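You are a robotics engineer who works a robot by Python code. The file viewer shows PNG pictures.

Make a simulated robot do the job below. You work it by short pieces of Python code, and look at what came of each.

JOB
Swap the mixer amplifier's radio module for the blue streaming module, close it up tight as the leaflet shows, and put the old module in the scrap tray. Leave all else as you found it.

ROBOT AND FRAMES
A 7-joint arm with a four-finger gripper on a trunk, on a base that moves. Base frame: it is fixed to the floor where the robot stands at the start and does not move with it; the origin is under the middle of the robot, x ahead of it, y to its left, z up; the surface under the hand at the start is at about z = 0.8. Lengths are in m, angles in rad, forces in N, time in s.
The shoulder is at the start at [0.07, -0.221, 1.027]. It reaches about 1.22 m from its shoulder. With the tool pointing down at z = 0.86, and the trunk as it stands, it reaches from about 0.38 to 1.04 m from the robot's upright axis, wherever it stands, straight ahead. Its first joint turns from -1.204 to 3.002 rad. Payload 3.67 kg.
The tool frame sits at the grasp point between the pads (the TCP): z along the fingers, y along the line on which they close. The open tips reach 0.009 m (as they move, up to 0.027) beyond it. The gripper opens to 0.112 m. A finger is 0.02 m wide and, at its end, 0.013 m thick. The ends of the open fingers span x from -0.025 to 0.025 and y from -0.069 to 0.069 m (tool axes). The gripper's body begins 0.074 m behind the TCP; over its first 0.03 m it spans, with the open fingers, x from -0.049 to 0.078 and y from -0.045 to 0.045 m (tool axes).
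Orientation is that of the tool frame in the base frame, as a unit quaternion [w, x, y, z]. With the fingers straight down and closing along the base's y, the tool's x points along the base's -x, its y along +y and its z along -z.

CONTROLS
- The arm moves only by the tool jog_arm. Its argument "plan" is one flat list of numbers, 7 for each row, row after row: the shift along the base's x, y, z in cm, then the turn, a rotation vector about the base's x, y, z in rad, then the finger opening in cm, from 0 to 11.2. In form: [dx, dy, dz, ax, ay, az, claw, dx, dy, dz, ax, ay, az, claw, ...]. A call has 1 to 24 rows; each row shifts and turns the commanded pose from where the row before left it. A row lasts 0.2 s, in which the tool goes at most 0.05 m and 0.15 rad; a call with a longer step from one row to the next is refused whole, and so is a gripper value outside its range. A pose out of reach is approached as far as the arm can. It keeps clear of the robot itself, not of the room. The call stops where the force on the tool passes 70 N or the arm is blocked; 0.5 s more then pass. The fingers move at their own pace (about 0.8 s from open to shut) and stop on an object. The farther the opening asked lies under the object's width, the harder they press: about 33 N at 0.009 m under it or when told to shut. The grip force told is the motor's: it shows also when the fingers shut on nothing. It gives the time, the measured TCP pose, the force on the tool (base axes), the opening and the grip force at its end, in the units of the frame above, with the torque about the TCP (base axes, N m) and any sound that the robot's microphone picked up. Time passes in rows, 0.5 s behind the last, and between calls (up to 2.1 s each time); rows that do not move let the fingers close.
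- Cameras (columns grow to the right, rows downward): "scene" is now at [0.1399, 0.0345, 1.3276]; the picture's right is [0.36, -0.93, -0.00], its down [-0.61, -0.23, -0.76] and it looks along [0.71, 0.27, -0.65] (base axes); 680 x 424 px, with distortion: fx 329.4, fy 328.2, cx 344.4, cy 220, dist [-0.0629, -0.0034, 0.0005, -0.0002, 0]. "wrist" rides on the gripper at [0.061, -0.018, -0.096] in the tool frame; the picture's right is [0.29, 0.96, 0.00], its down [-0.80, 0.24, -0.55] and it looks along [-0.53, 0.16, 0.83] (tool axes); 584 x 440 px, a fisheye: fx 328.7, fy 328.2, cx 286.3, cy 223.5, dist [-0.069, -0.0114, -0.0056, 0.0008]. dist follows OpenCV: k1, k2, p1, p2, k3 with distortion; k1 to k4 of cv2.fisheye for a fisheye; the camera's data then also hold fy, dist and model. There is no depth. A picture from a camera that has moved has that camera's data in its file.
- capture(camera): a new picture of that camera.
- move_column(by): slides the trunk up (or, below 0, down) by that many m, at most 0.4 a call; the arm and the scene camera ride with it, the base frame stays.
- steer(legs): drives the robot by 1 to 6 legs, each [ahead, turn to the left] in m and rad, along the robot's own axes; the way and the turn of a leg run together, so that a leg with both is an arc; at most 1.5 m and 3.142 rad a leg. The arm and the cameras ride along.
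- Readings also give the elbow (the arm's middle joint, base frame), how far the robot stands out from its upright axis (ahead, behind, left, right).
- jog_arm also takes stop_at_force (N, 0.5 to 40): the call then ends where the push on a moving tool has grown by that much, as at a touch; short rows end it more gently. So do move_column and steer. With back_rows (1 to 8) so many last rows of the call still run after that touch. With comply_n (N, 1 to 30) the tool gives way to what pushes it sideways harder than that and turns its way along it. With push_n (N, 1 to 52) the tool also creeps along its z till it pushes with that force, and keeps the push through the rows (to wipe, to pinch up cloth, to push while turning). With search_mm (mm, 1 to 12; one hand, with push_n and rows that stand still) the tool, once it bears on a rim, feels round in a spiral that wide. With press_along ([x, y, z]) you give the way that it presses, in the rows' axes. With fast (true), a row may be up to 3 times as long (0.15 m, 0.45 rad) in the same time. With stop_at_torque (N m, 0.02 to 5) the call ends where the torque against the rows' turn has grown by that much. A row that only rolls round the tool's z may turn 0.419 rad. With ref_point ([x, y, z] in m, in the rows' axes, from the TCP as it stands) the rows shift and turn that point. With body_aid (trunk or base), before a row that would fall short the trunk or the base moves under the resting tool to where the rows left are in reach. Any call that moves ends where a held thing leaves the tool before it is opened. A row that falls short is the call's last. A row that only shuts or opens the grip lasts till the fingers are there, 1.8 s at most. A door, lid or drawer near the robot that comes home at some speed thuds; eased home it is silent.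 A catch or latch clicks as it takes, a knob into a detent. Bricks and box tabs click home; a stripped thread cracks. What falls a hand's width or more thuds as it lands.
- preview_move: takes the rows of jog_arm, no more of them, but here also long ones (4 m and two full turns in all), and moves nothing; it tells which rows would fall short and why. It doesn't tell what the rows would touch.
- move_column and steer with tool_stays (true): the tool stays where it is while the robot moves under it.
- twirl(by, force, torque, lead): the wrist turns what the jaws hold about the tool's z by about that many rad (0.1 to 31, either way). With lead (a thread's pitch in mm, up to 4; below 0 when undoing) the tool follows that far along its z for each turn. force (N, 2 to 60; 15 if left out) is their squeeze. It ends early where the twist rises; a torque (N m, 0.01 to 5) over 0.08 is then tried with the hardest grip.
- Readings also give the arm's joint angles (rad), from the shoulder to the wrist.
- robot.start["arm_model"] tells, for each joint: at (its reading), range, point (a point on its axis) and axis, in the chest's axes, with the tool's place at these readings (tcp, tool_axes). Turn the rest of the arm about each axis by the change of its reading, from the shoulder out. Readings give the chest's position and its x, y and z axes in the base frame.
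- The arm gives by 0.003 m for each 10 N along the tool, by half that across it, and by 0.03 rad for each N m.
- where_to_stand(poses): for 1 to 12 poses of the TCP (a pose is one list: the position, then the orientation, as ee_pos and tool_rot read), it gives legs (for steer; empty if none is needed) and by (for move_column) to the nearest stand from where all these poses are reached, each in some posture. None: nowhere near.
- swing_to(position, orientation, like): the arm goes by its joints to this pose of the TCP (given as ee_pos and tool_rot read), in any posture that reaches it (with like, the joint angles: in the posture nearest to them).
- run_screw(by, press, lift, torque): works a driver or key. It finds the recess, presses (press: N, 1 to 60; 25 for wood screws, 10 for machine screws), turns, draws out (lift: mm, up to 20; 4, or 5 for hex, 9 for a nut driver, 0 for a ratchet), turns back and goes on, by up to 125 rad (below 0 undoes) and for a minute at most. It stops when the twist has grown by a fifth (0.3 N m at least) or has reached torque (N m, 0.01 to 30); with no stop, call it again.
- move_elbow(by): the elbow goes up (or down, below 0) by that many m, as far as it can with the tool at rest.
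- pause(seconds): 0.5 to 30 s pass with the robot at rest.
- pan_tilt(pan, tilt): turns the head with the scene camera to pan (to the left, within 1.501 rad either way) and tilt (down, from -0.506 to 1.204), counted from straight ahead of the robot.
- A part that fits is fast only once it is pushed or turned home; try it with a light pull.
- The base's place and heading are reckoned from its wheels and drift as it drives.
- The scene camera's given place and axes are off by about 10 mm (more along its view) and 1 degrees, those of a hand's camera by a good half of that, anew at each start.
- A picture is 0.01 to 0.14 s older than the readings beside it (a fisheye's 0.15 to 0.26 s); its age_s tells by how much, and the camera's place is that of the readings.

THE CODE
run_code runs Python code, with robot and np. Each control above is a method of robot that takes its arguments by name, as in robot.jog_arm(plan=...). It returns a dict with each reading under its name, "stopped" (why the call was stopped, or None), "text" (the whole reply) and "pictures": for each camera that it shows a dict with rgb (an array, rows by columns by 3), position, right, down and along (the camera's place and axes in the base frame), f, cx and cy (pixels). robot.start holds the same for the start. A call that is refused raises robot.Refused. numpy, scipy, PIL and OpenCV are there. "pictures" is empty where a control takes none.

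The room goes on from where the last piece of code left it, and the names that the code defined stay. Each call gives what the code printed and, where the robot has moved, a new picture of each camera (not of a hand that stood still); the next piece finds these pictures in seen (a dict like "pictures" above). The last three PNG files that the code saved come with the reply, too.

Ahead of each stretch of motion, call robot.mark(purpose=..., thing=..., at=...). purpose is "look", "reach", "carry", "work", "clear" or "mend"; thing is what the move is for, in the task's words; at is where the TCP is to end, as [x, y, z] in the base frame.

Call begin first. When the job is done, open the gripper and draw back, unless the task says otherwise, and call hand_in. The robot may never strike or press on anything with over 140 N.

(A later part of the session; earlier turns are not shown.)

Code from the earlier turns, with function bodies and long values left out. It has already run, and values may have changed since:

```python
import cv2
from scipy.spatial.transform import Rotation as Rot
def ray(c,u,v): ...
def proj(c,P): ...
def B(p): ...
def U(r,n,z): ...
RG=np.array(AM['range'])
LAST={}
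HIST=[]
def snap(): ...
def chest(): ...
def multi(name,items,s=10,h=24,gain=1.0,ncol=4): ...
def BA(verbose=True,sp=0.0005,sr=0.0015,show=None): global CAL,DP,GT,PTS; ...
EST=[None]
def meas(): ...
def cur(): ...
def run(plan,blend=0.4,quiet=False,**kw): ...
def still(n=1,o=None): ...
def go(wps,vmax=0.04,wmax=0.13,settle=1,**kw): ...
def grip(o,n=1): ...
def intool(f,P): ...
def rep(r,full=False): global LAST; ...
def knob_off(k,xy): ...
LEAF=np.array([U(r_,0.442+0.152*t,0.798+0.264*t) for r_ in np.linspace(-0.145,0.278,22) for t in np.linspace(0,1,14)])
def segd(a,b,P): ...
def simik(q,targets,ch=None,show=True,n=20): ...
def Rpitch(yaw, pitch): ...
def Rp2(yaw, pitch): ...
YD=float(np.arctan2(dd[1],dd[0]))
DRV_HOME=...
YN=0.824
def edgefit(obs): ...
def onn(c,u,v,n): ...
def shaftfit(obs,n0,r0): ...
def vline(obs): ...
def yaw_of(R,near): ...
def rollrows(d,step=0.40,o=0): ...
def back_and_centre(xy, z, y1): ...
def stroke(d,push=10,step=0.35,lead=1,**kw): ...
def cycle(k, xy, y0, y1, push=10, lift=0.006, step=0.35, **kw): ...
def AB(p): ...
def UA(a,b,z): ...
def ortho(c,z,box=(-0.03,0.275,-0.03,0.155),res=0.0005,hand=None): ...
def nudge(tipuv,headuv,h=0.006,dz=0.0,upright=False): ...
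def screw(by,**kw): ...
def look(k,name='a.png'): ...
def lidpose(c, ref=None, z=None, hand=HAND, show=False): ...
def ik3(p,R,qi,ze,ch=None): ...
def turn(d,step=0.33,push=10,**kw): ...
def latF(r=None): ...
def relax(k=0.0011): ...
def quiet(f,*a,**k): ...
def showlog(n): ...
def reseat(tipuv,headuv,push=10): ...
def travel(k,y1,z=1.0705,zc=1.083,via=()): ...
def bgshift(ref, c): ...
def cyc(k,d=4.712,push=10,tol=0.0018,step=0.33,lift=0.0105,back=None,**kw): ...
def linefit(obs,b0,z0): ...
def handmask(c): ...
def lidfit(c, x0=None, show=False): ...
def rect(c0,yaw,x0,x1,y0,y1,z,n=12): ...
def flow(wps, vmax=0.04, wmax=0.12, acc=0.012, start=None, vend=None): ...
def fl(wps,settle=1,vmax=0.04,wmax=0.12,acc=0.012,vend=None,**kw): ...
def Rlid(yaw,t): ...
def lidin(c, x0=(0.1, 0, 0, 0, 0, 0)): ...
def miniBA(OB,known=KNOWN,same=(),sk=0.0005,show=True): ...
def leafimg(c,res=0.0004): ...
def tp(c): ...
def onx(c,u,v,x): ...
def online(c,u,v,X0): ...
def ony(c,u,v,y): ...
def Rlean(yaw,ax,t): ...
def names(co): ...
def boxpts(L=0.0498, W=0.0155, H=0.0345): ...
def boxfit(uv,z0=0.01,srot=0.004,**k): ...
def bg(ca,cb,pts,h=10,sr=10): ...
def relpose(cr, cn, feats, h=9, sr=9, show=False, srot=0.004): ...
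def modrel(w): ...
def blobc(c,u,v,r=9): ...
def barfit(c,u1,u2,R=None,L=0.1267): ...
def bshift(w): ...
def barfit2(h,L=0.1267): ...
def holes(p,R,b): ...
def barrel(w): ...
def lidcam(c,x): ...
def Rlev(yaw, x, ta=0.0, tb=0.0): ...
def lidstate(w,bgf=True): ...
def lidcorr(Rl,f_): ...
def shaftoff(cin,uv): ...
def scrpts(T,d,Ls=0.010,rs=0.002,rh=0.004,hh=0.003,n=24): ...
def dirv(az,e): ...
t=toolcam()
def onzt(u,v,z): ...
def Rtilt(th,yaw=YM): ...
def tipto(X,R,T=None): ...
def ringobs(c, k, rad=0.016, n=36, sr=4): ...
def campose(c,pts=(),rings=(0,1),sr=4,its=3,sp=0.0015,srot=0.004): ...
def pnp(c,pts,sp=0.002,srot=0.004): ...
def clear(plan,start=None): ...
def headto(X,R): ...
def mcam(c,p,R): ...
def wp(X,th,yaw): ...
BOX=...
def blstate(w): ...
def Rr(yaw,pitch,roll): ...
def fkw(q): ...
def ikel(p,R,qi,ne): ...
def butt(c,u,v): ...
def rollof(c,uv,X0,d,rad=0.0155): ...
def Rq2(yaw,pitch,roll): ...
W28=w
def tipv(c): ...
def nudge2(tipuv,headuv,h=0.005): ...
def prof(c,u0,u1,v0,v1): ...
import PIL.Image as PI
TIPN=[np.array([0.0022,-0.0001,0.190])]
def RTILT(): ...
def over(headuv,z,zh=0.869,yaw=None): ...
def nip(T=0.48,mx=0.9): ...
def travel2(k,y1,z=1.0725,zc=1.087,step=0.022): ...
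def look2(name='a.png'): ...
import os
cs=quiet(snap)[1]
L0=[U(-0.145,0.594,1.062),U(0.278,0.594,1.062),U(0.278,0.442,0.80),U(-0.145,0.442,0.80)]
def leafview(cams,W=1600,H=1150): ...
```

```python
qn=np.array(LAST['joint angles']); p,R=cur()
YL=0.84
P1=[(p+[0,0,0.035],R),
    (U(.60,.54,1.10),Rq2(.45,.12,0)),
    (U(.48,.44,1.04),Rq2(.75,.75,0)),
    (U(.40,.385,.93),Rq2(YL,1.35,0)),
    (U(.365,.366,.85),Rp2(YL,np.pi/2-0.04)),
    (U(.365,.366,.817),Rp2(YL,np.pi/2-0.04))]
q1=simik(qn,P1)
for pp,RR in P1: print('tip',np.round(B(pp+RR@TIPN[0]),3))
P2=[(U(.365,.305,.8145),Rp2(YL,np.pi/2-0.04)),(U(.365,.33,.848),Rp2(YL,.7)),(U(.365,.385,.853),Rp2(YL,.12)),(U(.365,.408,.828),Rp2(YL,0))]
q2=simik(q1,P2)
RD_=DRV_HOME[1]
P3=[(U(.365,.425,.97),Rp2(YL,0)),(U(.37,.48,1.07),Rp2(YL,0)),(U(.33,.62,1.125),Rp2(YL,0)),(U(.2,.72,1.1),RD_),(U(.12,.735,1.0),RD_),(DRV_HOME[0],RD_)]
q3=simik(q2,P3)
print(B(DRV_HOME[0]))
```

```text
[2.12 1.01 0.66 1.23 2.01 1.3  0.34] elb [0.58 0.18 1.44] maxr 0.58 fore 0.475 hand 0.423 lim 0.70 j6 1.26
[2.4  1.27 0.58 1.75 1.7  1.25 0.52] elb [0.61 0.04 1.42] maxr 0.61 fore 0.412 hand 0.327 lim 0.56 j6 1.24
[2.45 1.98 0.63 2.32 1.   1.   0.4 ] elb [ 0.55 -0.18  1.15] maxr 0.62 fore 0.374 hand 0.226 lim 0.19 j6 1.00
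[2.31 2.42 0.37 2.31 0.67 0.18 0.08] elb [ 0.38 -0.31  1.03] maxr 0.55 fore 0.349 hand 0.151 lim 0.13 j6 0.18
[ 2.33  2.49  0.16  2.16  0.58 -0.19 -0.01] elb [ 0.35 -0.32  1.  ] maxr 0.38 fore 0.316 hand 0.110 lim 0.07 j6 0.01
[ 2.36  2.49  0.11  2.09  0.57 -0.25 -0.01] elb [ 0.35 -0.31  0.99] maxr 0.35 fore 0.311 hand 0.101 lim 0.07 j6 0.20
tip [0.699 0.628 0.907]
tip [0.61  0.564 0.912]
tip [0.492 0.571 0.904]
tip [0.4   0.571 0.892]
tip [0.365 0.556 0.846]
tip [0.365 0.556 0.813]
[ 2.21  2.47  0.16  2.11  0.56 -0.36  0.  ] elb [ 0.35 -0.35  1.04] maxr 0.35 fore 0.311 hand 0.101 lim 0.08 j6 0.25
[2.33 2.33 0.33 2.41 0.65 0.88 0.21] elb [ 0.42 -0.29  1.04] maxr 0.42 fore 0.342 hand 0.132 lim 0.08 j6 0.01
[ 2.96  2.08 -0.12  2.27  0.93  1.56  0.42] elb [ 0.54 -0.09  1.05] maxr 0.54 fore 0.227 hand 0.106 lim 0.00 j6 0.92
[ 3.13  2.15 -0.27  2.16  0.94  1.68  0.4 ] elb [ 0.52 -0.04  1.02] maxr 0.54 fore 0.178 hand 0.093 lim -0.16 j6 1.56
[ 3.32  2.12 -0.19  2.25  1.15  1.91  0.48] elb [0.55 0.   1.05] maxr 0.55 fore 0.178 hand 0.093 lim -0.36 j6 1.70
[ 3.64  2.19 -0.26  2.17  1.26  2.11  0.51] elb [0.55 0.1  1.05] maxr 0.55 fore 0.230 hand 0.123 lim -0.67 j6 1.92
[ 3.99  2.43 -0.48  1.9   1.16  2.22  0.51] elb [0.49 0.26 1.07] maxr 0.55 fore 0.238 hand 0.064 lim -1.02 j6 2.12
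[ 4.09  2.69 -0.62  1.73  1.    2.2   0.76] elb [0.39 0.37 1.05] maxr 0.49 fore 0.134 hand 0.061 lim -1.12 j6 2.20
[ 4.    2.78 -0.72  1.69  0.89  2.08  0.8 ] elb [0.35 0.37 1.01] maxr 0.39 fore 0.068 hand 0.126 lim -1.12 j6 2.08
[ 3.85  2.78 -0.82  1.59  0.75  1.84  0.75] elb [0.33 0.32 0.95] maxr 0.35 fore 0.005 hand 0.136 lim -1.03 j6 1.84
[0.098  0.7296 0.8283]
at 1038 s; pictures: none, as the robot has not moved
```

```python
print(chest(), B(chest()[0]))
for ze in (1.31,1.2):
    qa,eb=ik3(p,R,qn,ze); print('start',np.round(qa,2),eb)
    q1=simik(qa,P1); q2=simik(q1,P2); q3=simik(q2,P3)
print('top pose options')
for qi in ([1.5,1.3,1.5,2,1.5,1.5,0.3],[1.5,1.3,1.5,2,-1.5,-1.5,-2.8],[1.5,1.3,1.5,2,-1.5,-1.5,2.8]):
  for ze in (1.05,1.15,1.25,1.35):
    qa,eb=ik3(U(.365,.408,.828),Rp2(YL,0),qi,ze); print(np.round(qa,2),np.round(eb,2))
print('home options')
for ze in (1.15,1.25,1.35,1.42):
    qa,eb=ik3(DRV_HOME[0],RD_,[1.5,1.3,1.5,2,1.5,1.5,0.3],ze); print(np.round(qa,2),np.round(eb,2)); simik(qa,[(DRV_HOME[0],RD_)])
```

```text
(array([-0.0955,  0.0923,  1.3093]), 0.606) [-0.1327  0.0045  1.3093]
start [1.58 1.14 1.49 1.23 1.62 1.53 0.41] [0.6012 0.1614 1.31  ]
[1.62 1.14 1.51 1.23 1.62 1.58 0.41] elb [0.6  0.16 1.32] maxr 0.60 fore 0.469 hand 0.424 lim 0.43 j6 1.53
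[1.64 1.39 1.51 1.75 1.52 1.47 0.53] elb [0.62 0.04 1.32] maxr 0.62 fore 0.412 hand 0.327 lim 0.43 j6 1.47
[1.52 1.78 1.36 2.32 0.96 0.71 0.65] elb [ 0.59 -0.17  1.31] maxr 0.62 fore 0.375 hand 0.225 lim 0.19 j6 0.71
[ 2.23  2.26  0.34  2.31 -0.45  0.15  1.29] elb [ 0.45 -0.3   1.09] maxr 0.59 fore 0.349 hand 0.150 lim 0.13 j6 0.15
[ 2.38  2.68  0.26  2.16 -0.62 -0.2   1.12] elb [ 0.27 -0.32  0.95] maxr 0.45 fore 0.316 hand 0.110 lim -0.11 j6 0.00
[ 2.41  2.73  0.25  2.09 -0.63 -0.26  1.08] elb [ 0.24 -0.31  0.93] maxr 0.27 fore 0.311 hand 0.101 lim -0.16 j6 0.20
[ 2.3   2.8   0.33  2.11 -0.61 -0.37  1.05] elb [ 0.2  -0.35  0.96] maxr 0.24 fore 0.311 hand 0.101 lim -0.23 j6 0.26
[1.74 1.75 0.57 2.41 0.13 0.6  1.14] elb [ 0.59 -0.16  1.27] maxr 0.59 fore 0.342 hand 0.128 lim -0.19 j6 0.02
[1.77 1.39 0.77 2.27 1.08 1.   0.77] elb [0.62 0.02 1.31] maxr 0.62 fore 0.227 hand 0.106 lim 0.11 j6 0.62
[1.74 1.26 0.77 2.16 1.22 1.01 0.75] elb [0.62 0.09 1.31] maxr 0.62 fore 0.178 hand 0.093 lim 0.25 j6 1.00
[1.96 1.35 0.87 2.25 1.43 1.27 0.66] elb [0.62 0.04 1.34] maxr 0.62 fore 0.178 hand 0.093 lim 0.26 j6 1.03
[2.07 1.28 0.96 2.17 1.62 1.39 0.61] elb [0.61 0.07 1.38] maxr 0.62 fore 0.230 hand 0.123 lim 0.26 j6 1.27
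[2.04 0.98 1.04 1.9  1.77 1.37 0.6 ] elb [0.57 0.21 1.44] maxr 0.61 fore 0.268 hand 0.064 lim 0.35 j6 1.37
[1.94 0.67 1.08 1.73 1.83 1.29 0.9 ] elb [0.48 0.35 1.45] maxr 0.57 fore 0.282 hand 0.061 lim 0.62 j6 1.29
[1.81 0.52 1.06 1.69 1.75 1.17 1.02] elb [0.43 0.41 1.4 ] maxr 0.48 fore 0.208 hand 0.126 lim 0.73 j6 1.17
[1.61 0.43 0.98 1.59 1.61 1.   1.08] elb [0.39 0.45 1.31] maxr 0.43 fore 0.084 hand 0.136 lim 0.83 j6 1.00
start [1.08 1.06 2.31 1.23 1.26 1.79 0.38] [0.5861 0.1717 1.2   ]
[1.12 1.06 2.32 1.23 1.26 1.84 0.38] elb [0.59 0.18 1.21] maxr 0.59 fore 0.449 hand 0.424 lim 0.17 j6 1.79
[0.91 1.32 2.37 1.75 1.39 1.65 0.51] elb [0.61 0.04 1.24] maxr 0.61 fore 0.412 hand 0.327 lim 0.18 j6 1.65
[0.68 1.8  2.08 2.32 0.86 0.56 0.85] elb [ 0.59 -0.14  1.39] maxr 0.62 fore 0.375 hand 0.225 lim 0.19 j6 0.56
[ 1.21  1.68  0.97  2.31 -1.23  0.74  2.37] elb [ 0.6  -0.13  1.3 ] maxr 0.60 fore 0.349 hand 0.151 lim 0.13 j6 0.41
[ 1.07  1.42  0.83  2.16 -1.44  1.2   2.47] elb [ 0.61 -0.02  1.24] maxr 0.61 fore 0.316 hand 0.110 lim 0.21 j6 0.76
[ 1.03  1.36  0.82  2.09 -1.44  1.26  2.5 ] elb [0.61 0.01 1.22] maxr 0.61 fore 0.311 hand 0.101 lim 0.36 j6 1.20
[ 0.97  1.4   0.77  2.11 -1.53  1.32  2.51] elb [ 0.61 -0.02  1.22] maxr 0.61 fore 0.311 hand 0.101 lim 0.40 j6 1.26
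[ 1.11  1.67  1.14  2.41 -0.01  0.6   1.35] elb [ 0.6  -0.12  1.3 ] maxr 0.61 fore 0.342 hand 0.131 lim 0.10 j6 0.56
[1.22 1.44 1.36 2.27 1.07 1.09 0.72] elb [ 0.62 -0.    1.27] maxr 0.62 fore 0.227 hand 0.106 lim 0.11 j6 0.61
[1.23 1.34 1.35 2.16 1.17 1.17 0.68] elb [0.62 0.05 1.25] maxr 0.62 fore 0.178 hand 0.093 lim 0.25 j6 1.10
[1.4  1.4  1.48 2.25 1.38 1.39 0.64] elb [0.62 0.03 1.28] maxr 0.62 fore 0.178 hand 0.093 lim 0.26 j6 1.18
[1.53 1.32 1.58 2.17 1.54 1.55 0.61] elb [0.62 0.07 1.3 ] maxr 0.62 fore 0.230 hand 0.123 lim 0.26 j6 1.40
[1.59 1.04 1.61 1.9  1.6  1.63 0.63] elb [0.58 0.21 1.32] maxr 0.62 fore 0.269 hand 0.064 lim 0.35 j6 1.55
[1.57 0.73 1.59 1.73 1.57 1.59 0.94] elb [0.51 0.35 1.31] maxr 0.58 fore 0.257 hand 0.061 lim 0.38 j6 1.59
[1.47 0.6  1.54 1.69 1.48 1.49 1.04] elb [0.46 0.4  1.26] maxr 0.51 fore 0.175 hand 0.126 lim 0.42 j6 1.49
[1.3  0.53 1.45 1.59 1.32 1.32 1.05] elb [0.43 0.4  1.18] maxr 0.46 fore 0.039 hand 0.136 lim 0.52 j6 1.32
top pose options
[0.04 1.07 2.78 2.16 0.99 1.61 0.45] [ 0.55 -0.04  1.05]
[0.37 1.27 2.33 2.16 1.09 1.39 0.57] [ 0.59 -0.    1.15]
[1.23 1.33 1.35 2.16 1.17 1.17 0.68] [0.62 0.05 1.25]
[1.9  1.18 0.55 2.16 1.24 0.92 0.79] [0.61 0.12 1.35]
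[ 0.04  1.07  2.78  2.16 -2.15 -1.61 -2.69] [ 0.55 -0.04  1.05]
[ 0.37  1.27  2.33  2.16 -2.05 -1.39 -2.57] [ 0.59 -0.    1.15]
[ 1.23  1.33  1.35  2.16 -1.97 -1.17 -2.46] [0.62 0.05 1.25]
[ 1.9   1.18  0.55  2.16 -1.9  -0.92 -2.35] [0.61 0.12 1.35]
[ 0.04  1.07  2.78  2.16 -2.15 -1.61  3.59] [ 0.55 -0.04  1.05]
[ 0.37  1.27  2.33  2.16 -2.05 -1.39  3.72] [ 0.59 -0.    1.15]
[ 1.23  1.33  1.35  2.16 -1.97 -1.17  3.83] [0.62 0.05 1.25]
[ 1.9   1.18  0.55  2.16 -1.9  -0.92  3.94] [0.61 0.12 1.35]
home options
[1.22 0.54 1.55 1.59 1.27 1.38 1.03] [0.43 0.39 1.15]
[1.22 0.54 1.55 1.59 1.27 1.38 1.03] elb [0.43 0.39 1.15] maxr 0.43 fore 0.027 hand 0.136 lim 0.62 j6 1.38
[1.47 0.49 1.19 1.59 1.47 1.15 1.08] [0.42 0.43 1.25]
[1.47 0.49 1.19 1.59 1.47 1.15 1.08] elb [0.42 0.43 1.25] maxr 0.42 fore 0.066 hand 0.136 lim 0.86 j6 1.15
[1.7  0.36 0.83 1.59 1.72 0.88 1.07] [0.37 0.47 1.35]
[1.7  0.36 0.83 1.59 1.72 0.88 1.07] elb [0.37 0.47 1.35] maxr 0.37 fore 0.094 hand 0.136 lim 0.77 j6 0.88
[1.85 0.2  0.56 1.59 2.   0.66 0.97] [0.29 0.49 1.42]
[1.85 0.2  0.56 1.59 2.   0.66 0.97] elb [0.29 0.49 1.42] maxr 0.29 fore 0.108 hand 0.136 lim 0.60 j6 0.66
at 1038 s; pictures: none, as the robot has not moved
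```

```python
import io,contextlib
def simq(q,P):
    b=io.StringIO()
    with contextlib.redirect_stdout(b): q=simik(q,P)
    L=b.getvalue().strip().split('\n'); lim=min(float(l.split('lim')[1].split()[0]) for l in L); j6=min(float(l.split('j6')[1]) for l in L)
    return q,lim,j6,L[-1].split('elb')[1].split(']')[0]
starts=[ik3(p,R,qn,ze)[0] for ze in (1.42,1.36,1.30)]
for y2,y3 in ((.75,.84),(.3,.5),(.1,.3),(-.1,.2)):
  for ro in (0,-.5,.5):
    P1=[(p+[0,0,0.035],R),(U(.60,.54,1.10),Rq2(.28,.15,0)),(U(.47,.45,1.04),Rq2(y2,.8,ro)),(U(.39,.39,.93),Rq2(y3,1.4,ro)),(U(.365,.366,.85),Rp2(YL,np.pi/2-0.04)),(U(.365,.366,.817),Rp2(YL,np.pi/2-0.04))]
    out=[simq(s_,P1) for s_ in starts]
    print(y2,y3,ro,[('lim %.2f j6 %.2f q7 %.1f'%(o[1],o[2],o[0][6]),o[3]) for o in out])
```

```text
0.75 0.84 0 [('lim 0.04 j6 0.00 q7 0.1', ' [ 0.33 -0.31  0.98'), ('lim -0.07 j6 0.00 q7 0.7', ' [ 0.28 -0.31  0.95'), ('lim -0.29 j6 0.01 q7 1.4', ' [ 0.19 -0.29  0.9 ')]
0.75 0.84 -0.5 [('lim 0.09 j6 0.00 q7 -0.1', ' [ 0.36 -0.31  1.  '), ('lim -0.03 j6 0.00 q7 0.5', ' [ 0.3  -0.31  0.96'), ('lim -0.22 j6 0.01 q7 1.3', ' [ 0.22 -0.3   0.92')]
0.75 0.84 0.5 [('lim -0.00 j6 0.00 q7 0.3', ' [ 0.31 -0.31  0.97'), ('lim -0.12 j6 0.00 q7 0.9', ' [ 0.26 -0.31  0.94'), ('lim -0.37 j6 0.00 q7 1.5', ' [ 0.15 -0.28  0.89')]
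0.3 0.5 0 [('lim -0.27 j6 0.00 q7 1.4', ' [ 0.19 -0.3   0.91'), ('lim 0.04 j6 0.99 q7 2.5', ' [0.61 0.08 1.23'), ('lim 0.04 j6 0.99 q7 2.5', ' [0.61 0.   1.21')]
0.3 0.5 -0.5 [('lim -0.18 j6 0.02 q7 1.2', ' [ 0.23 -0.31  0.93'), ('lim 0.04 j6 0.99 q7 2.5', ' [0.61 0.07 1.23'), ('lim 0.04 j6 0.99 q7 2.5', ' [0.61 0.   1.21')]
0.3 0.5 0.5 [('lim -0.37 j6 0.03 q7 1.5', ' [ 0.15 -0.28  0.89'), ('lim 0.04 j6 0.99 q7 2.5', ' [0.61 0.09 1.24'), ('lim 0.04 j6 0.99 q7 2.5', ' [0.61 0.   1.22')]
0.1 0.3 0 [('lim 0.02 j6 1.21 q7 2.6', ' [0.6  0.16 1.25'), ('lim 0.02 j6 1.24 q7 2.5', ' [0.61 0.06 1.23'), ('lim 0.02 j6 1.18 q7 2.5', ' [ 0.61 -0.    1.21')]
0.1 0.3 -0.5 [('lim 0.02 j6 1.23 q7 2.5', ' [0.6  0.13 1.24'), ('lim 0.02 j6 1.26 q7 2.5', ' [0.61 0.05 1.23'), ('lim 0.02 j6 1.17 q7 2.5', ' [ 0.61 -0.01  1.21')]
0.1 0.3 0.5 [('lim 0.02 j6 1.19 q7 2.6', ' [0.58 0.2  1.25'), ('lim 0.02 j6 1.20 q7 2.5', ' [0.61 0.07 1.23'), ('lim 0.02 j6 1.18 q7 2.5', ' [ 0.61 -0.    1.21')]
-0.1 0.2 0 [('lim 0.02 j6 1.23 q7 2.6', ' [0.59 0.19 1.25'), ('lim 0.02 j6 1.31 q7 2.5', ' [0.61 0.07 1.23'), ('lim 0.02 j6 1.18 q7 2.5', ' [ 0.61 -0.    1.21')]
-0.1 0.2 -0.5 [('lim 0.02 j6 1.24 q7 2.6', ' [0.6  0.15 1.25'), ('lim 0.02 j6 1.28 q7 2.5', ' [0.61 0.06 1.23'), ('lim 0.02 j6 1.17 q7 2.5', ' [ 0.61 -0.01  1.21')]
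-0.1 0.2 0.5 [('lim 0.02 j6 1.21 q7 2.6', ' [0.57 0.25 1.25'), ('lim 0.02 j6 1.26 q7 2.5', ' [0.61 0.08 1.24'), ('lim 0.02 j6 1.18 q7 2.5', ' [ 0.61 -0.    1.21')]
at 1038 s; pictures: none, as the robot has not moved
```

```python
def trace(plan,start=None):
    p_,R_=cur() if start is None else start; out=[]
    for row in plan:
        p_=p_+np.array(row[:3])/100; R_=Rot.from_rotvec(row[3:6]).as_matrix()@R_; out.append((p_,R_))
    return out
RL=Rp2(YL,np.pi/2-0.04)
st=(p+[0,0,0.03],Rot.from_rotvec([0,0,0.03]).as_matrix()@R)
P1=[(U(.63,.58,1.11),Rq2(.25,.15,0),0),(U(.52,.49,1.06),Rq2(.15,.75,0),0),(U(.44,.43,.95),Rq2(.25,1.3,0),0),(U(.39,.385,.885),Rq2(.55,1.5,0),0),(U(.365,.366,.85),RL,0)]
plan=flow(P1,vmax=0.04,wmax=0.13,start=st); T_=trace(plan,st); print(len(plan))
for s_ in starts: print(simq(s_,[st]+T_[1::2]+T_[-1:])[1:])
for a_,b_ in T_: print(np.round(B(a_),3),'tip',np.round(B(a_+b_@TIPN[0]),3),'wrist',np.round(B(a_-0.2*b_[:,2]),2))
pv=robot.preview_move(plan=[float(x) for row in [[0,0,3,0,0,0.03,0]]+plan for x in row]); print(pv['text'])
```

```text
19
(0.1, 1.16, ' [0.61 0.12 1.27')
(0.1, 1.15, ' [0.62 0.02 1.25')
(0.1, 1.14, ' [ 0.61 -0.03  1.23')
[0.692 0.622 1.095] tip [0.692 0.625 0.906] wrist [0.69 0.62 1.3 ]
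[0.673 0.61  1.102] tip [0.678 0.62  0.913] wrist [0.67 0.6  1.3 ]
[0.644 0.591 1.109] tip [0.658 0.611 0.921] wrist [0.63 0.57 1.31]
[0.616 0.569 1.109] tip [0.642 0.605 0.925] wrist [0.59 0.53 1.3 ]
[0.591 0.549 1.103] tip [0.631 0.602 0.925] wrist [0.55 0.49 1.29]
[0.568 0.529 1.092] tip [0.622 0.6   0.924] wrist [0.51 0.46 1.27]
[0.546 0.511 1.079] tip [0.614 0.596 0.923] wrist [0.48 0.42 1.24]
[0.525 0.494 1.064] tip [0.606 0.593 0.923] wrist [0.44 0.39 1.21]
[0.505 0.479 1.046] tip [0.595 0.592 0.923] wrist [0.41 0.36 1.18]
[0.487 0.466 1.022] tip [0.582 0.592 0.918] wrist [0.39 0.33 1.14]
[0.469 0.453 0.995] tip [0.568 0.591 0.911] wrist [0.37 0.31 1.09]
[0.451 0.44  0.967] tip [0.553 0.587 0.905] wrist [0.35 0.28 1.04]
[0.434 0.425 0.942] tip [0.531 0.582 0.899] wrist [0.33 0.26 0.99]
[0.415 0.407 0.917] tip [0.496 0.576 0.888] wrist [0.33 0.23 0.95]
[0.397 0.391 0.895] tip [0.46  0.57  0.878] wrist [0.33 0.2  0.92]
[0.384 0.38  0.876] tip [0.426 0.564 0.868] wrist [0.34 0.18 0.89]
[0.373 0.372 0.862] tip [0.395 0.56  0.856] wrist [0.35 0.17 0.87]
[0.368 0.368 0.854] tip [0.374 0.557 0.849] wrist [0.36 0.17 0.86]
[0.365 0.366 0.85 ] tip [0.365 0.556 0.846] wrist [0.37 0.17 0.86]
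every row is in reach
at 1038 s; pictures: scene, wrist
```

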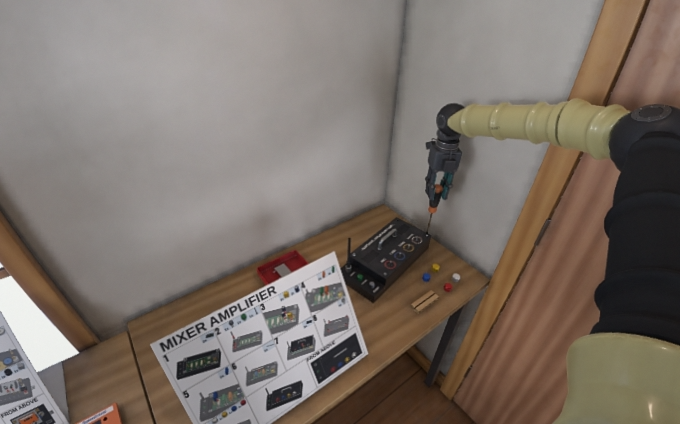

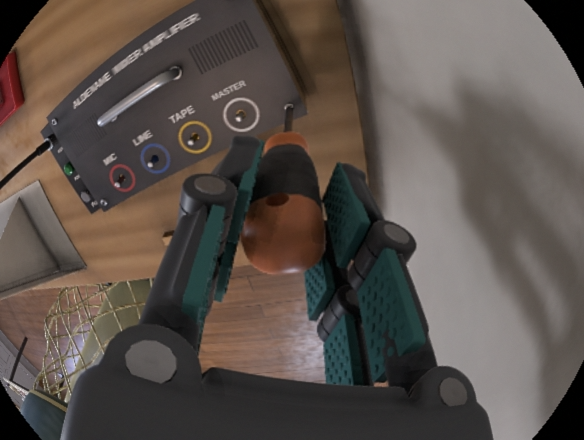

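```python
robot.mark(purpose="carry",thing="screwdriver",at=list(U(.365,.366,.817)))
r=run([[0,0,0.15,0,0,0.045,0],[0,0,0.45,0,0,0,0],[0,0,1.0,0,0,0,0],[0,0,1.6,0,0,0,0]]); EST[0]=None
c,_=snap(); print(tipv(c))
RL=Rp2(YL,np.pi/2-0.065)
P1=[(U(.63,.58,1.11),Rq2(.25,.15,0),0),(U(.525,.49,1.068),Rq2(.15,.75,0),0),(U(.435,.425,.975),Rq2(.28,1.3,0),0),(U(.378,.378,.925),Rq2(.68,1.5,0),0),(U(.365,.366,.85),RL,0)]
plan=flow(P1,vmax=0.04,wmax=0.13); T_=trace(plan); print(len(plan))
print(simq(LAST['joint angles'],T_[1::2]+T_[-1:])[1:])
for a_,b_ in T_[7:]: print(np.round(B(a_),3),'tip',np.round(B(a_+b_@TIPN[0]),3))
pv=robot.preview_move(plan=[float(x) for row in plan for x in row]); print(pv['text'])
```

```text
| p [ 0.941 -0.007  1.088] B [0.7029 0.6257] yaw -2.848 z [-0.029  0.002 -1.   ] F [-0.8, 0.2, -1.5] T [0.04, -0.01, 0.01] open 0.0318 grip 32.6 elbB [0.58 0.18 1.44] q [2.12 1.01 0.66 1.23 2.01 1.3  0.33]
   meas [ 0.9416 -0.0071  1.0881] pred [ 0.941  -0.0046  1.0935]
snap 260
(array([ 3.75, -4.  ]), array([-8. , -0.5]), 0.98, 0.81)
20
(0.07, 0.69, ' [ 0.54 -0.21  1.14')
[0.535 0.499 1.074] tip [0.613 0.594 0.93 ]
[0.515 0.482 1.061] tip [0.602 0.591 0.933]
[0.495 0.467 1.042] tip [0.587 0.591 0.931]
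[0.475 0.453 1.02 ] tip [0.57  0.589 0.928]
[0.455 0.44  0.997] tip [0.553 0.586 0.925]
[0.437 0.427 0.977] tip [0.535 0.582 0.927]
[0.419 0.412 0.963] tip [0.502 0.579 0.924]
[0.402 0.398 0.951] tip [0.466 0.574 0.923]
[0.386 0.385 0.938] tip [0.431 0.569 0.921]
[0.375 0.375 0.916] tip [0.4   0.563 0.907]
[0.369 0.369 0.884] tip [0.38  0.559 0.875]
[0.366 0.367 0.861] tip [0.369 0.556 0.852]
[0.365 0.366 0.85 ] tip [0.365 0.556 0.841]
every row is in reach
at 1040 s; pictures: scene, wrist
```

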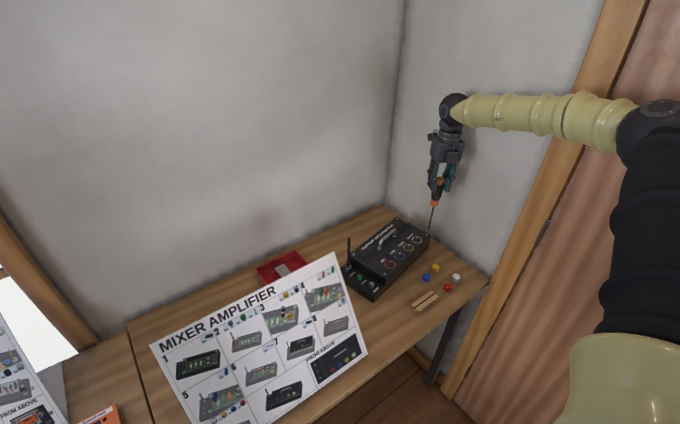

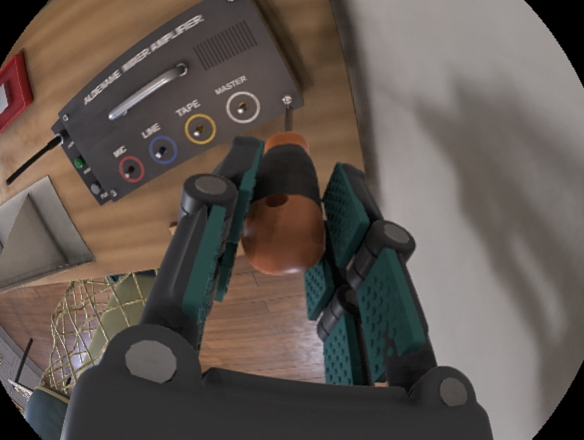

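```python
qn=LAST['joint angles']; p,R=cur(); starts=[np.array(qn)]+[ik3(p,R,qn,ze)[0] for ze in (1.48,1.38)]
for h2,h3,h4 in ((.1,.1,.4),(0,0,.35),(-.1,-.05,.3)):
    P1=[(U(.63,.58,1.11),Rq2(.22,.15,0),0),(U(.525,.49,1.068),Rq2(h2,.75,0),0),(U(.44,.42,.96),Rq2(h3,1.33,0),0),(U(.385,.378,.908),Rq2(h4,1.53,0),0),(U(.366,.367,.89),Rq2(.79,1.53,0),0),(U(.365,.366,.85),RL,0)]
    plan=flow(P1,vmax=0.04,wmax=0.13); T_=trace(plan); print(len(plan),[simq(s_,T_[1::2]+T_[-1:])[1:] for s_ in starts])
    print([np.round(B(a_+b_@TIPN[0]),3).tolist() for a_,b_ in T_[9:]])
```

```text
21 [(0.08, 1.15, ' [0.6  0.18 1.29'), (0.08, 0.74, ' [0.59 0.21 1.29'), (0.08, 1.22, ' [0.62 0.04 1.26')]
[[0.599, 0.58, 0.929], [0.589, 0.574, 0.923], [0.577, 0.566, 0.918], [0.56, 0.557, 0.917], [0.524, 0.554, 0.909], [0.488, 0.55, 0.903], [0.456, 0.551, 0.902], [0.425, 0.554, 0.897], [0.396, 0.556, 0.892], [0.373, 0.556, 0.88], [0.367, 0.556, 0.854], [0.365, 0.556, 0.841]]
22 [(0.09, 1.16, ' [0.58 0.22 1.29'), (0.03, 0.75, ' [0.55 0.29 1.29'), (0.09, 1.27, ' [0.62 0.06 1.26')]
[[0.612, 0.57, 0.93], [0.603, 0.563, 0.924], [0.592, 0.555, 0.918], [0.579, 0.545, 0.918], [0.549, 0.545, 0.911], [0.514, 0.544, 0.905], [0.482, 0.544, 0.903], [0.453, 0.549, 0.9], [0.424, 0.554, 0.896], [0.396, 0.556, 0.892], [0.373, 0.556, 0.88], [0.367, 0.556, 0.854], [0.365, 0.556, 0.841]]
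23 [(0.05, 1.16, ' [0.56 0.26 1.29'), (-0.05, 0.76, ' [0.51 0.35 1.28'), (0.09, 1.3, ' [0.62 0.08 1.27')]
[[0.624, 0.563, 0.932], [0.615, 0.557, 0.927], [0.605, 0.55, 0.921], [0.592, 0.542, 0.917], [0.572, 0.538, 0.915], [0.539, 0.538, 0.908], [0.506, 0.538, 0.903], [0.478, 0.542, 0.903], [0.45, 0.548, 0.898], [0.422, 0.553, 0.895], [0.395, 0.556, 0.892], [0.373, 0.556, 0.879], [0.367, 0.556, 0.854], [0.365, 0.556, 0.841]]
at 1040 s; pictures: none, as the robot has not moved
```

```python
P1=[(U(.63,.58,1.11),Rq2(.22,.15,0),0),(U(.525,.49,1.068),Rq2(.1,.75,0),0),(U(.44,.42,.96),Rq2(.12,1.33,0),0),(U(.385,.378,.908),Rq2(.42,1.53,0),0),(U(.366,.367,.89),Rq2(.79,1.53,0),0),(U(.365,.366,.842),RL,0)]
plan=flow(P1,vmax=0.04,wmax=0.13)
pv=robot.preview_move(plan=[float(x) for row in plan for x in row]); print(len(plan),pv['text'])
if 'every row' in pv['text']:
    r=run(plan+still(1,0)); c,_=snap(); print(tipv(c))
```

```text
21 every row is in reach
 | p [0.5142 0.0265 0.843 ] B [0.3638 0.3644] yaw -2.305 z [ 0.666  0.743 -0.066] F [-0.5, 0.1, -0.2] T [-0.05, 0.03, -0.04] open 0.0318 grip 32.7 elbB [0.6  0.16 1.28] q [ 1.59  1.09  0.1   2.16 -1.26  1.56  2.55]
   meas [0.5139 0.0272 0.8423] pred [0.5162 0.0269 0.842 ]
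snap 261
(array([ 5.25, -3.  ]), array([-8., -2.]), 0.99, 0.87)
at 1045 s; pictures: scene, wrist
```

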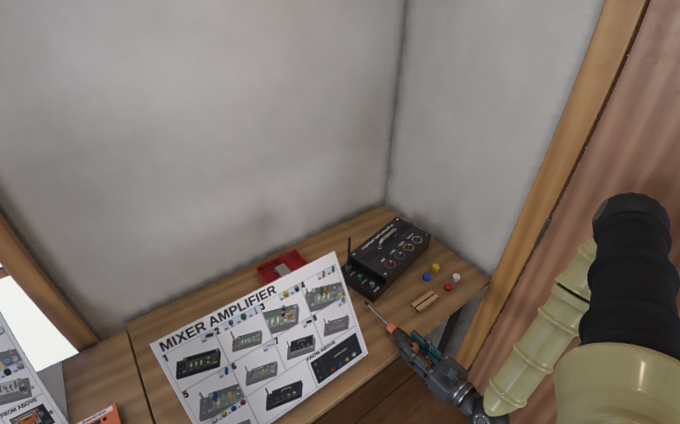

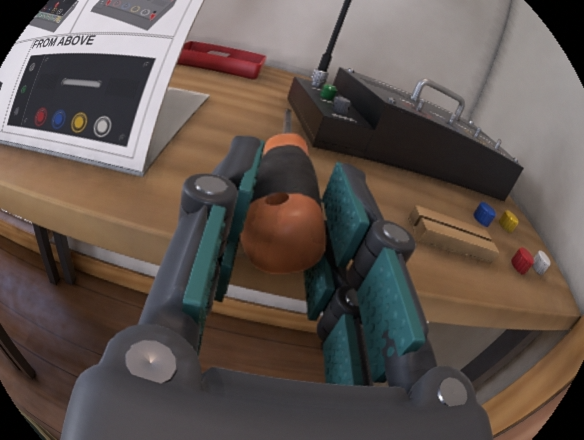

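```python
def holeang(u,v,rad=0.0155):
    d=ray(t,u,v); o=t['position']; a_=d[0]**2+d[1]**2; b_=2*(o[0]*d[0]+o[1]*d[1]); c_=o[0]**2+o[1]**2-rad**2
    s_=(-b_-np.sqrt(b_*b_-4*a_*c_))/(2*a_); X=o+s_*d; return np.arctan2(X[1],X[0]),X
print(holeang(285.3,200),holeang(277,198.5))
multi('a.png',[(W28,285,200),(c,285,200),(HIST[182][0],285,200),(HIST[183][0],285,200)],s=5,h=60,gain=1.3,ncol=4)
```

```text
(np.float64(-0.2595403410583633), array([ 0.015 , -0.004 , -0.0003])) (np.float64(-0.44916511519311186), array([ 0.014 , -0.0067,  0.0011]))
at 1045 s; pictures: a.png
```

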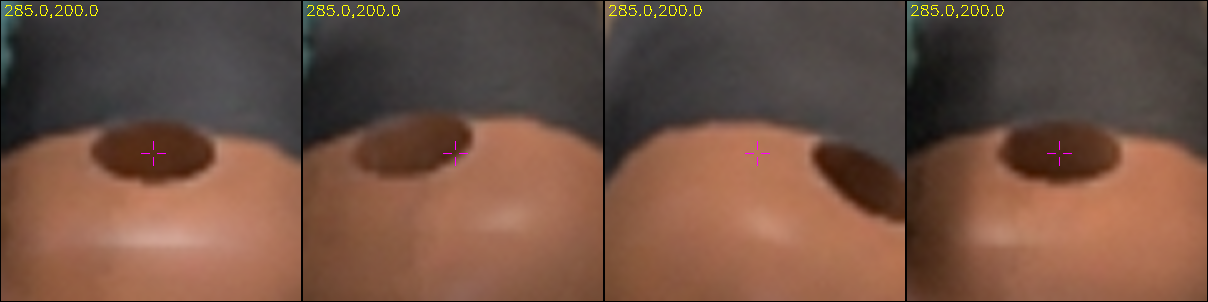

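```python
RL=Rq2(YL,np.pi/2-0.056,0.08)
r=go([(U(.365,.366,.824),RL,0)],vmax=0.009,settle=0)
r=go([(U(.365,.366,.811),RL,0)],vmax=0.002,settle=0,stop_at_force=2.5)
c,_=snap(); print(tipv(c))
```

```text
| p [0.5169 0.0283 0.8234] B [0.3645 0.3675] yaw 3.057 z [ 0.664  0.746 -0.054] F [-1.0, 0.4, -0.6] T [-0.05, 0.01, -0.01] open 0.0318 grip 32.9 elbB [0.6  0.16 1.26] q [ 1.52  1.07  0.16  2.12 -1.27  1.58  2.63]
   meas [0.5163 0.0279 0.8237] pred [0.5162 0.0269 0.824 ]
STOP stopped in row 6: the force on the tool changed by as much as was asked; the commanded pose now lies on the row's line, as far along as the tool got | p [0.5153 0.0281 0.8184] B [0.3635 0.3663] yaw 3.064 z [ 0.663  0.747 -0.054] F [-0.2, -0.9, -1.2] T [-0.04, 0.08, -0.02] open 0.0318 grip 32.6 elbB [0.6  0.17 1.25] q [ 1.5   1.06  0.17  2.1  -1.27  1.58  2.64]
   meas [0.5152 0.0279 0.8184] pred [0.5162 0.0269 0.811 ]
snap 262
(array([ 5.25, -3.  ]), array([-8., -2.]), 0.99, 0.88)
at 1048 s; pictures: scene, wrist
```

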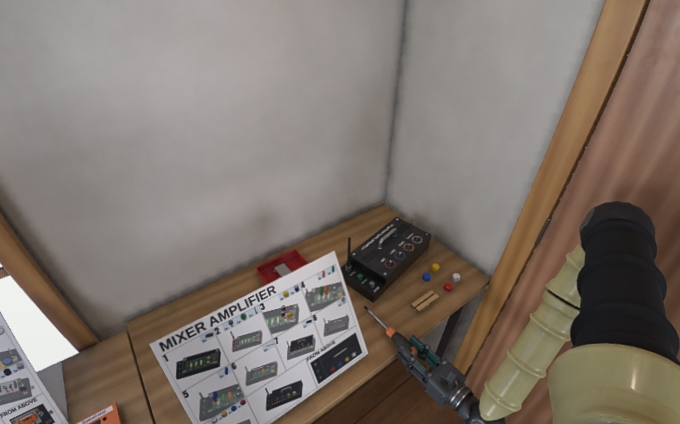

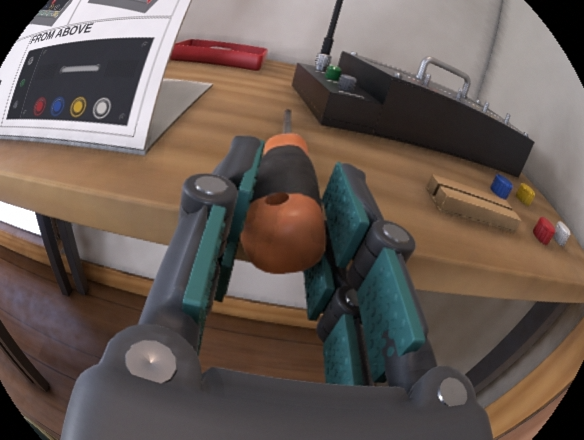

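```python
r=run([[0,0,-0.2,0,0,0,0]]+still(2,0))
robot.mark(purpose="clear",thing="screwdriver",at=list(U(.365,.305,.816)))
r=run(still(1,4.9),blend=0); c,_=snap()
```

```text
| p [0.5155 0.0281 0.8181] B [0.3636 0.3665] yaw 2.994 z [ 0.667  0.744 -0.051] F [-0.4, -3.4, 5.8] T [0.07, -0.11, -0.05] open 0.0318 grip 32.4 elbB [0.6  0.17 1.25] q [ 1.49  1.06  0.17  2.1  -1.27  1.59  2.65]
    ['mean force: [-0.31, -2.11, 4.88]']
   meas [0.5156 0.0279 0.8178] pred [0.5152 0.0279 0.8164]
 | p [0.5152 0.0278 0.8181] B [0.3636 0.366 ] yaw 2.977 z [ 0.666  0.744 -0.051] F [0.3, -0.6, 0.1] T [-0.01, -0.02, 0.01] open 0.0489 grip 0.1 elbB [0.6  0.16 1.25] q [ 1.49  1.06  0.17  2.1  -1.27  1.59  2.65]
    ['mean force: [-0.48, 0.28, 0.57]']
   meas [0.5154 0.0278 0.8183] pred [0.5153 0.0279 0.817 ]
snap 263
at 1050 s; pictures: scene, wrist
```

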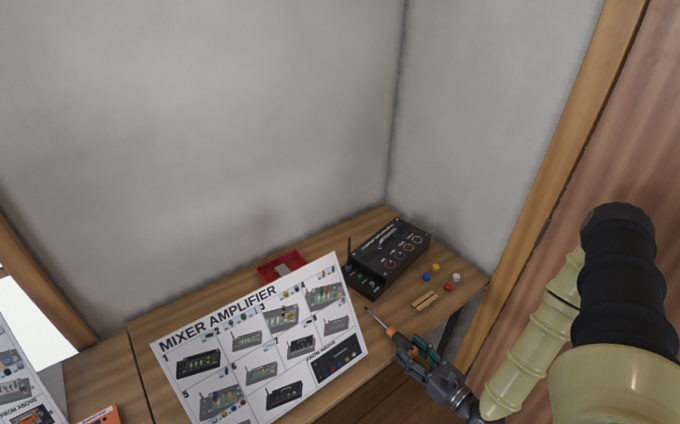

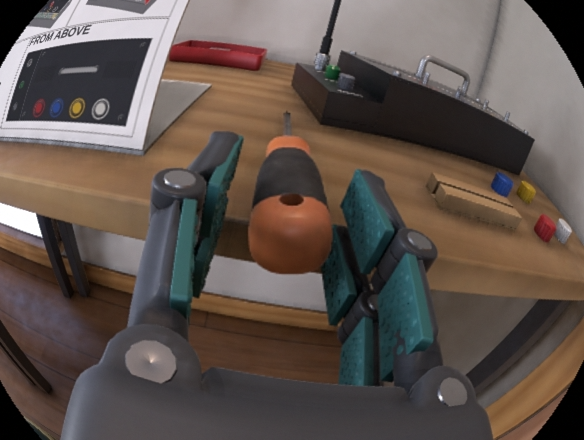

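```python
bu=butt(c,290,240); print(bu)
X=onzt(bu[0],bu[1],0.0); pc,Rc=cur(); print('butt centre',B(pc+Rc@X),X)
X2=onzt(287.3,112.5,0.19); print('tip',B(pc+Rc@X2),X2)
bu0=butt(HIST[-2][0],285,240); print(bu0,onzt(bu0[0],bu0[1],0.0))
P2=[(U(.365,.360,.840),Rp2(YL,1.1),6.2),(U(.365,.382,.851),Rp2(YL,.5),6.2),(U(.365,.405,.848),Rp2(YL,.05),5.2)]
plan=flow(P2,vmax=0.03,wmax=0.10); T_=trace(plan); print(len(plan))
q2=simik(LAST['joint angles'],T_[1::3]+T_[-1:])
for a_,b_ in T_: print(np.round(B(a_+b_@[-0.025,0,0.0275])[1:],3),np.round(B(a_+b_@[0.025,0,0.0275])[1:],3),end=' | ')
P3=[(U(.365,.408,.828),Rp2(YL,0)),(U(.365,.425,.97),Rp2(YL,0)),(U(.37,.48,1.07),Rp2(YL,0)),(U(.33,.62,1.125),Rp2(YL,0)),(U(.2,.72,1.1),RD_),(U(.12,.735,1.0),RD_),(DRV_HOME[0],RD_)]
print(); q3=simik(q2,P3)
pv=robot.preview_move(plan=[float(x) for row in plan for x in row]); print(pv['text'])
```

```text
(290.59095518150474, 235.090380585412, np.float64(39.618001574691675))
butt centre [0.366  0.3662 0.8176] [0.0009 0.0023 0.    ]
tip [0.3648 0.5559 0.8057] [-0.0011  0.0026  0.19  ]
(283.56936330329734, 232.5421988975806, np.float64(40.09121811924715)) [ 0.0012 -0.0005  0.    ]
17
[ 1.61  1.08  0.07  2.17 -1.21  1.48  2.61] elb [0.6  0.16 1.28] maxr 0.60 fore 0.310 hand 0.100 lim 0.34 j6 1.48
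[ 1.9   1.02 -0.15  2.3  -0.99  1.26  2.55] elb [0.59 0.18 1.36] maxr 0.60 fore 0.317 hand 0.103 lim 0.21 j6 1.26
[ 2.06  0.84 -0.26  2.37 -0.73  1.04  2.59] elb [0.56 0.24 1.44] maxr 0.59 fore 0.319 hand 0.108 lim 0.15 j6 1.04
[ 2.15  0.63 -0.26  2.37 -0.5   0.75  2.66] elb [0.49 0.31 1.5 ] maxr 0.56 fore 0.288 hand 0.104 lim 0.14 j6 0.75
[ 2.17  0.44 -0.24  2.3  -0.35  0.41  2.74] elb [0.41 0.37 1.54] maxr 0.49 fore 0.241 hand 0.100 lim 0.15 j6 0.41
[ 2.16  0.32 -0.22  2.21 -0.28  0.13  2.8 ] elb [0.37 0.4  1.55] maxr 0.41 fore 0.197 hand 0.097 lim 0.20 j6 0.13
[ 2.16  0.32 -0.22  2.21 -0.28  0.13  2.8 ] elb [0.37 0.4  1.55] maxr 0.37 fore 0.197 hand 0.097 lim 0.20 j6 0.13
[0.39  0.792] [0.395 0.842] | [0.386 0.796] [0.394 0.845] | [0.381 0.799] [0.394 0.848] | [0.377 0.803] [0.395 0.849] | [0.374 0.805] [0.396 0.85 ] | [0.371 0.806] [0.397 0.849] | [0.37  0.808] [0.4   0.848] | [0.37 0.81] [0.403 0.847] | [0.371 0.812] [0.408 0.845] | [0.372 0.813] [0.412 0.843] | [0.373 0.814] [0.416 0.84 ] | [0.374 0.815] [0.419 0.837] | [0.375 0.816] [0.422 0.834] | [0.376 0.817] [0.425 0.83 ] | [0.378 0.818] [0.428 0.827] | [0.38  0.819] [0.43  0.823] | [0.381 0.819] [0.431 0.822] | 
[ 2.11  0.3  -0.2   2.17 -0.27  0.09  2.81] elb [0.36 0.42 1.53] maxr 0.37 fore 0.178 hand 0.093 lim 0.19 j6 0.09
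[ 2.43  0.27 -0.25  2.26 -0.27 -0.14  2.81] elb [0.32 0.33 1.66] maxr 0.36 fore 0.178 hand 0.093 lim 0.19 j6 0.00
[ 2.6   0.24 -0.21  2.17 -0.24 -0.4   2.82] elb [0.29 0.28 1.72] maxr 0.32 fore 0.230 hand 0.123 lim 0.18 j6 0.15
[ 2.54  0.15 -0.06  1.9  -0.15 -0.64  2.89] elb [0.25 0.32 1.71] maxr 0.29 fore 0.269 hand 0.064 lim 0.11 j6 0.41
[ 2.42 -0.07  0.06  1.73  0.02 -0.68  3.16] elb [0.15 0.39 1.67] maxr 0.25 fore 0.282 hand 0.061 lim -0.16 j6 0.64
[ 2.27 -0.18  0.11  1.69  0.06 -0.56  3.24] elb [0.1  0.45 1.61] maxr 0.15 fore 0.213 hand 0.126 lim -0.24 j6 0.56
[ 1.99 -0.23  0.07  1.59  0.07 -0.39  3.27] elb [0.09 0.51 1.48] maxr 0.10 fore 0.116 hand 0.136 lim -0.27 j6 0.39
every row is in reach
at 1050 s; pictures: scene, wrist
```

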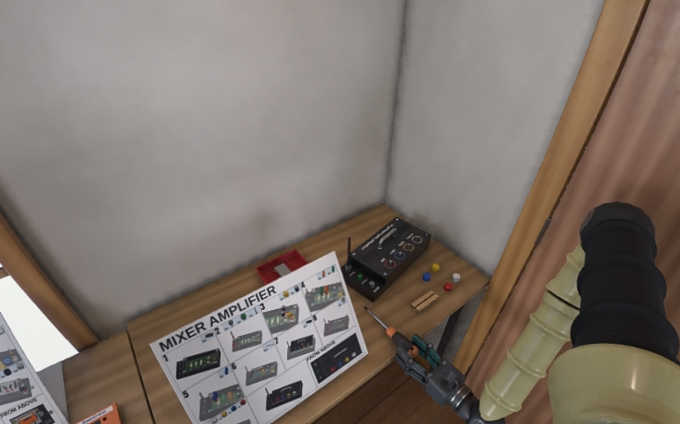

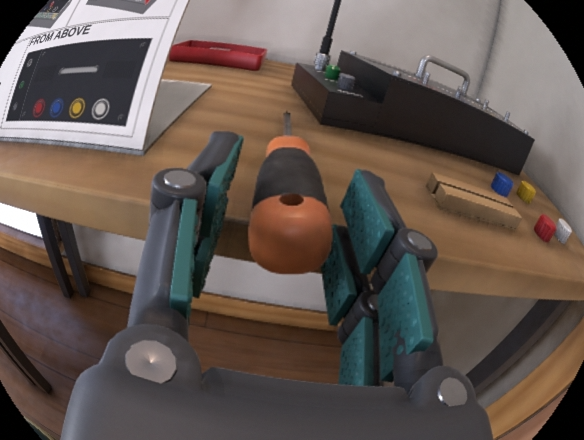

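```python
qn=LAST['joint angles']; pc,Rc=cur()
for ze in (1.235,1.22,1.205,1.19,1.17):
    qa,eb=ik3(pc,Rc,qn,ze); a=simq(qa,T_[1::2]+T_[-1:]); b=simq(a[0],P3)
    print(ze,np.round(eb,2),np.round(qa,2),'|',np.round(a[0],2),a[1:],'|',np.round(b[0],2),b[1:])
print(ik3(pc,Rc,qn,LAST['elbow'][2]),LAST['elbow'],B(LAST['elbow']))
```

```text
1.235 [0.61 0.07 1.24] [ 1.35  1.25  0.43  2.1  -1.37  1.39  2.59] | [1.77 1.31 0.77 2.21 1.18 1.03 0.76] (0.14, 0.58, ' [0.62 0.07 1.31') | [1.62 0.43 0.98 1.59 1.61 1.   1.09] (0.26, 1.0, ' [0.39 0.45 1.31')
1.22 [0.61 0.02 1.22] [ 1.09  1.35  0.76  2.1  -1.43  1.26  2.56] | [1.46 1.36 1.12 2.21 1.16 1.11 0.72] (0.14, 0.59, ' [0.62 0.04 1.28') | [1.43 0.51 1.25 1.59 1.43 1.19 1.08] (0.26, 1.11, ' [0.42 0.43 1.23')
1.205 [ 0.61 -0.03  1.21] [ 0.64  1.41  1.26  2.1  -1.47  1.15  2.55] | [1.01 1.38 1.62 2.21 1.14 1.2  0.67] (0.14, 0.6, ' [0.62 0.02 1.24') | [1.16 0.54 1.65 1.59 1.21 1.45 1.01] (0.26, 1.2, ' [0.43 0.39 1.12')
1.19 [ 0.6  -0.07  1.19] [ 0.11  1.41  1.85  2.1  -1.52  1.06  2.54] | [0.48 1.34 2.2  2.21 1.11 1.31 0.62] (0.14, 0.61, ' [ 0.61 -0.01  1.19') | [0.9  0.48 2.03 1.59 0.98 1.67 0.89] (0.02, 1.32, ' [0.39 0.35 1.02')
1.17 [ 0.58 -0.12  1.17] [-0.37  1.35  2.38  2.1  -1.57  0.95  2.54] | [0.11 1.21 2.67 2.21 1.05 1.47 0.53] (-0.2, 0.61, ' [ 0.58 -0.03  1.11') | [0.78 0.41 2.21 1.59 0.84 1.78 0.81] (-0.16, 1.47, ' [0.36 0.33 0.97')
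(array([ 1.5134,  0.9465,  0.0691,  2.1036, -1.2022,  1.7107,  2.6818]), array([0.5783, 0.223 , 1.2533])) [0.5527, -0.2778, 1.2533] [0.5963 0.1644 1.2533]
at 1050 s; pictures: none, as the robot has not moved
```

```python
robot.mark(purpose="reach",thing="screwdriver",at=list(U(.3655,.408,.828)))
r=robot.move_elbow(by=-0.021); rep(r); EST[0]=None
P2=[(U(.3655,.358,.840),Rp2(YL,1.1),6.2),(U(.3655,.381,.851),Rp2(YL,.5),6.2),(U(.3655,.405,.848),Rp2(YL,.05),5.2)]
plan=flow(P2,vmax=0.03,wmax=0.10); T_=trace(plan)
a=simq(r['joint angles'],T_[1::2]+T_[-1:]); b=simq(a[0],P3); print(np.round(a[0],2),a[1:],'|',np.round(b[0],2),b[1:])
pv=robot.preview_move(plan=[float(x) for row in plan for x in row]); print(pv['text'])
```

```text
| p [0.5159 0.028  0.8181] B [0.364  0.3667] yaw 3.057 z [ 0.665  0.745 -0.056] F [0.5, -0.3, -0.4] T [-0.02, 0.0, 0.02] open 0.0489 grip 0.2 elbB [0.62 0.06 1.23] q [ 1.29  1.28  0.51  2.1  -1.38  1.34  2.58]
[1.7  1.33 0.86 2.21 1.18 1.05 0.75] (0.14, 0.59, ' [0.62 0.06 1.3 ') | [1.57 0.45 1.04 1.59 1.56 1.04 1.09] (0.26, 1.04, ' [0.4  0.45 1.29')
every row is in reach
at 1052 s; pictures: scene, wrist
```

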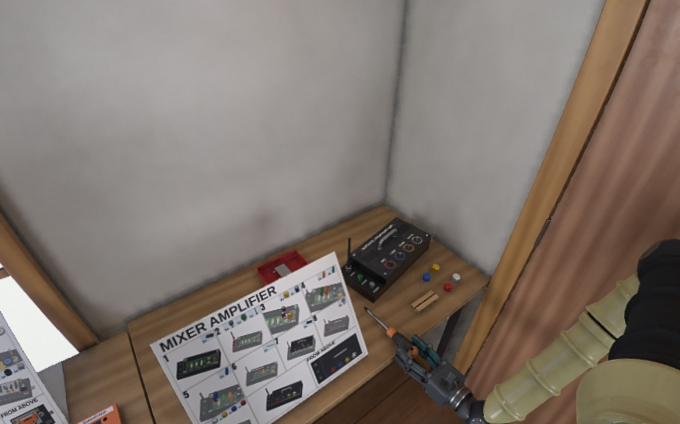

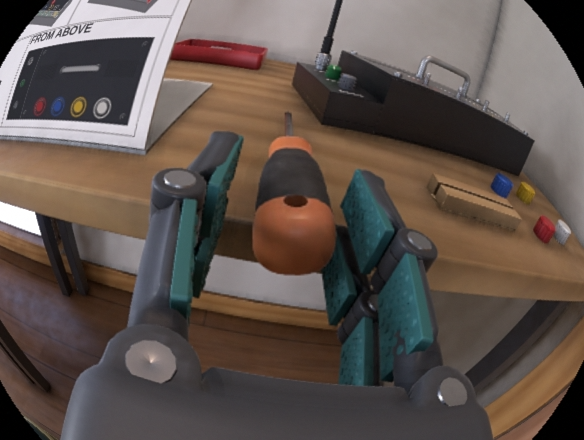

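```python
for i in range(2):
    c,_=quiet(snap); bu=butt(c,294,240); X=onzt(bu[0],bu[1],0.0); print(bu,X,B(cur()[0]+cur()[1]@X),robot.capture(camera='wrist')['text'].split('\n')[0])
```

```text
(294.33781732891833, 236.32971164459158, np.float64(39.21827851958926)) [0.0007 0.0038 0.    ] [0.3682 0.3666 0.818 ] taken
(294.0501405969441, 235.95212928143104, np.float64(39.57177637004887)) [0.0008 0.0037 0.    ] [0.3681 0.3666 0.8181] taken
at 1052 s; pictures: none, as the robot has not moved
```

```python
P2=[(U(.368,.358,.840),Rp2(YL,1.1),6.4),(U(.369,.381,.851),Rp2(YL,.5),6.4),(U(.369,.405,.850),Rp2(YL,.03),6.0)]
plan=flow(P2,vmax=0.03,wmax=0.10)
r=run(plan+still(1,6.0)); c,_=snap()
```

```text
| p [0.5454 0.0529 0.849 ] B [0.3692 0.4049] yaw -2.298 z [ 0.021  0.022 -1.   ] F [0.4, 1.6, 0.6] T [-0.02, 0.01, 0.04] open 0.0595 grip 0.1 elbB [0.62 0.06 1.31] q [1.7  1.32 0.86 2.2  1.2  1.07 0.73]
   meas [0.5452 0.0533 0.849 ] pred [0.5453 0.0531 0.85  ]
snap 266
at 1055 s; pictures: scene, wrist
```

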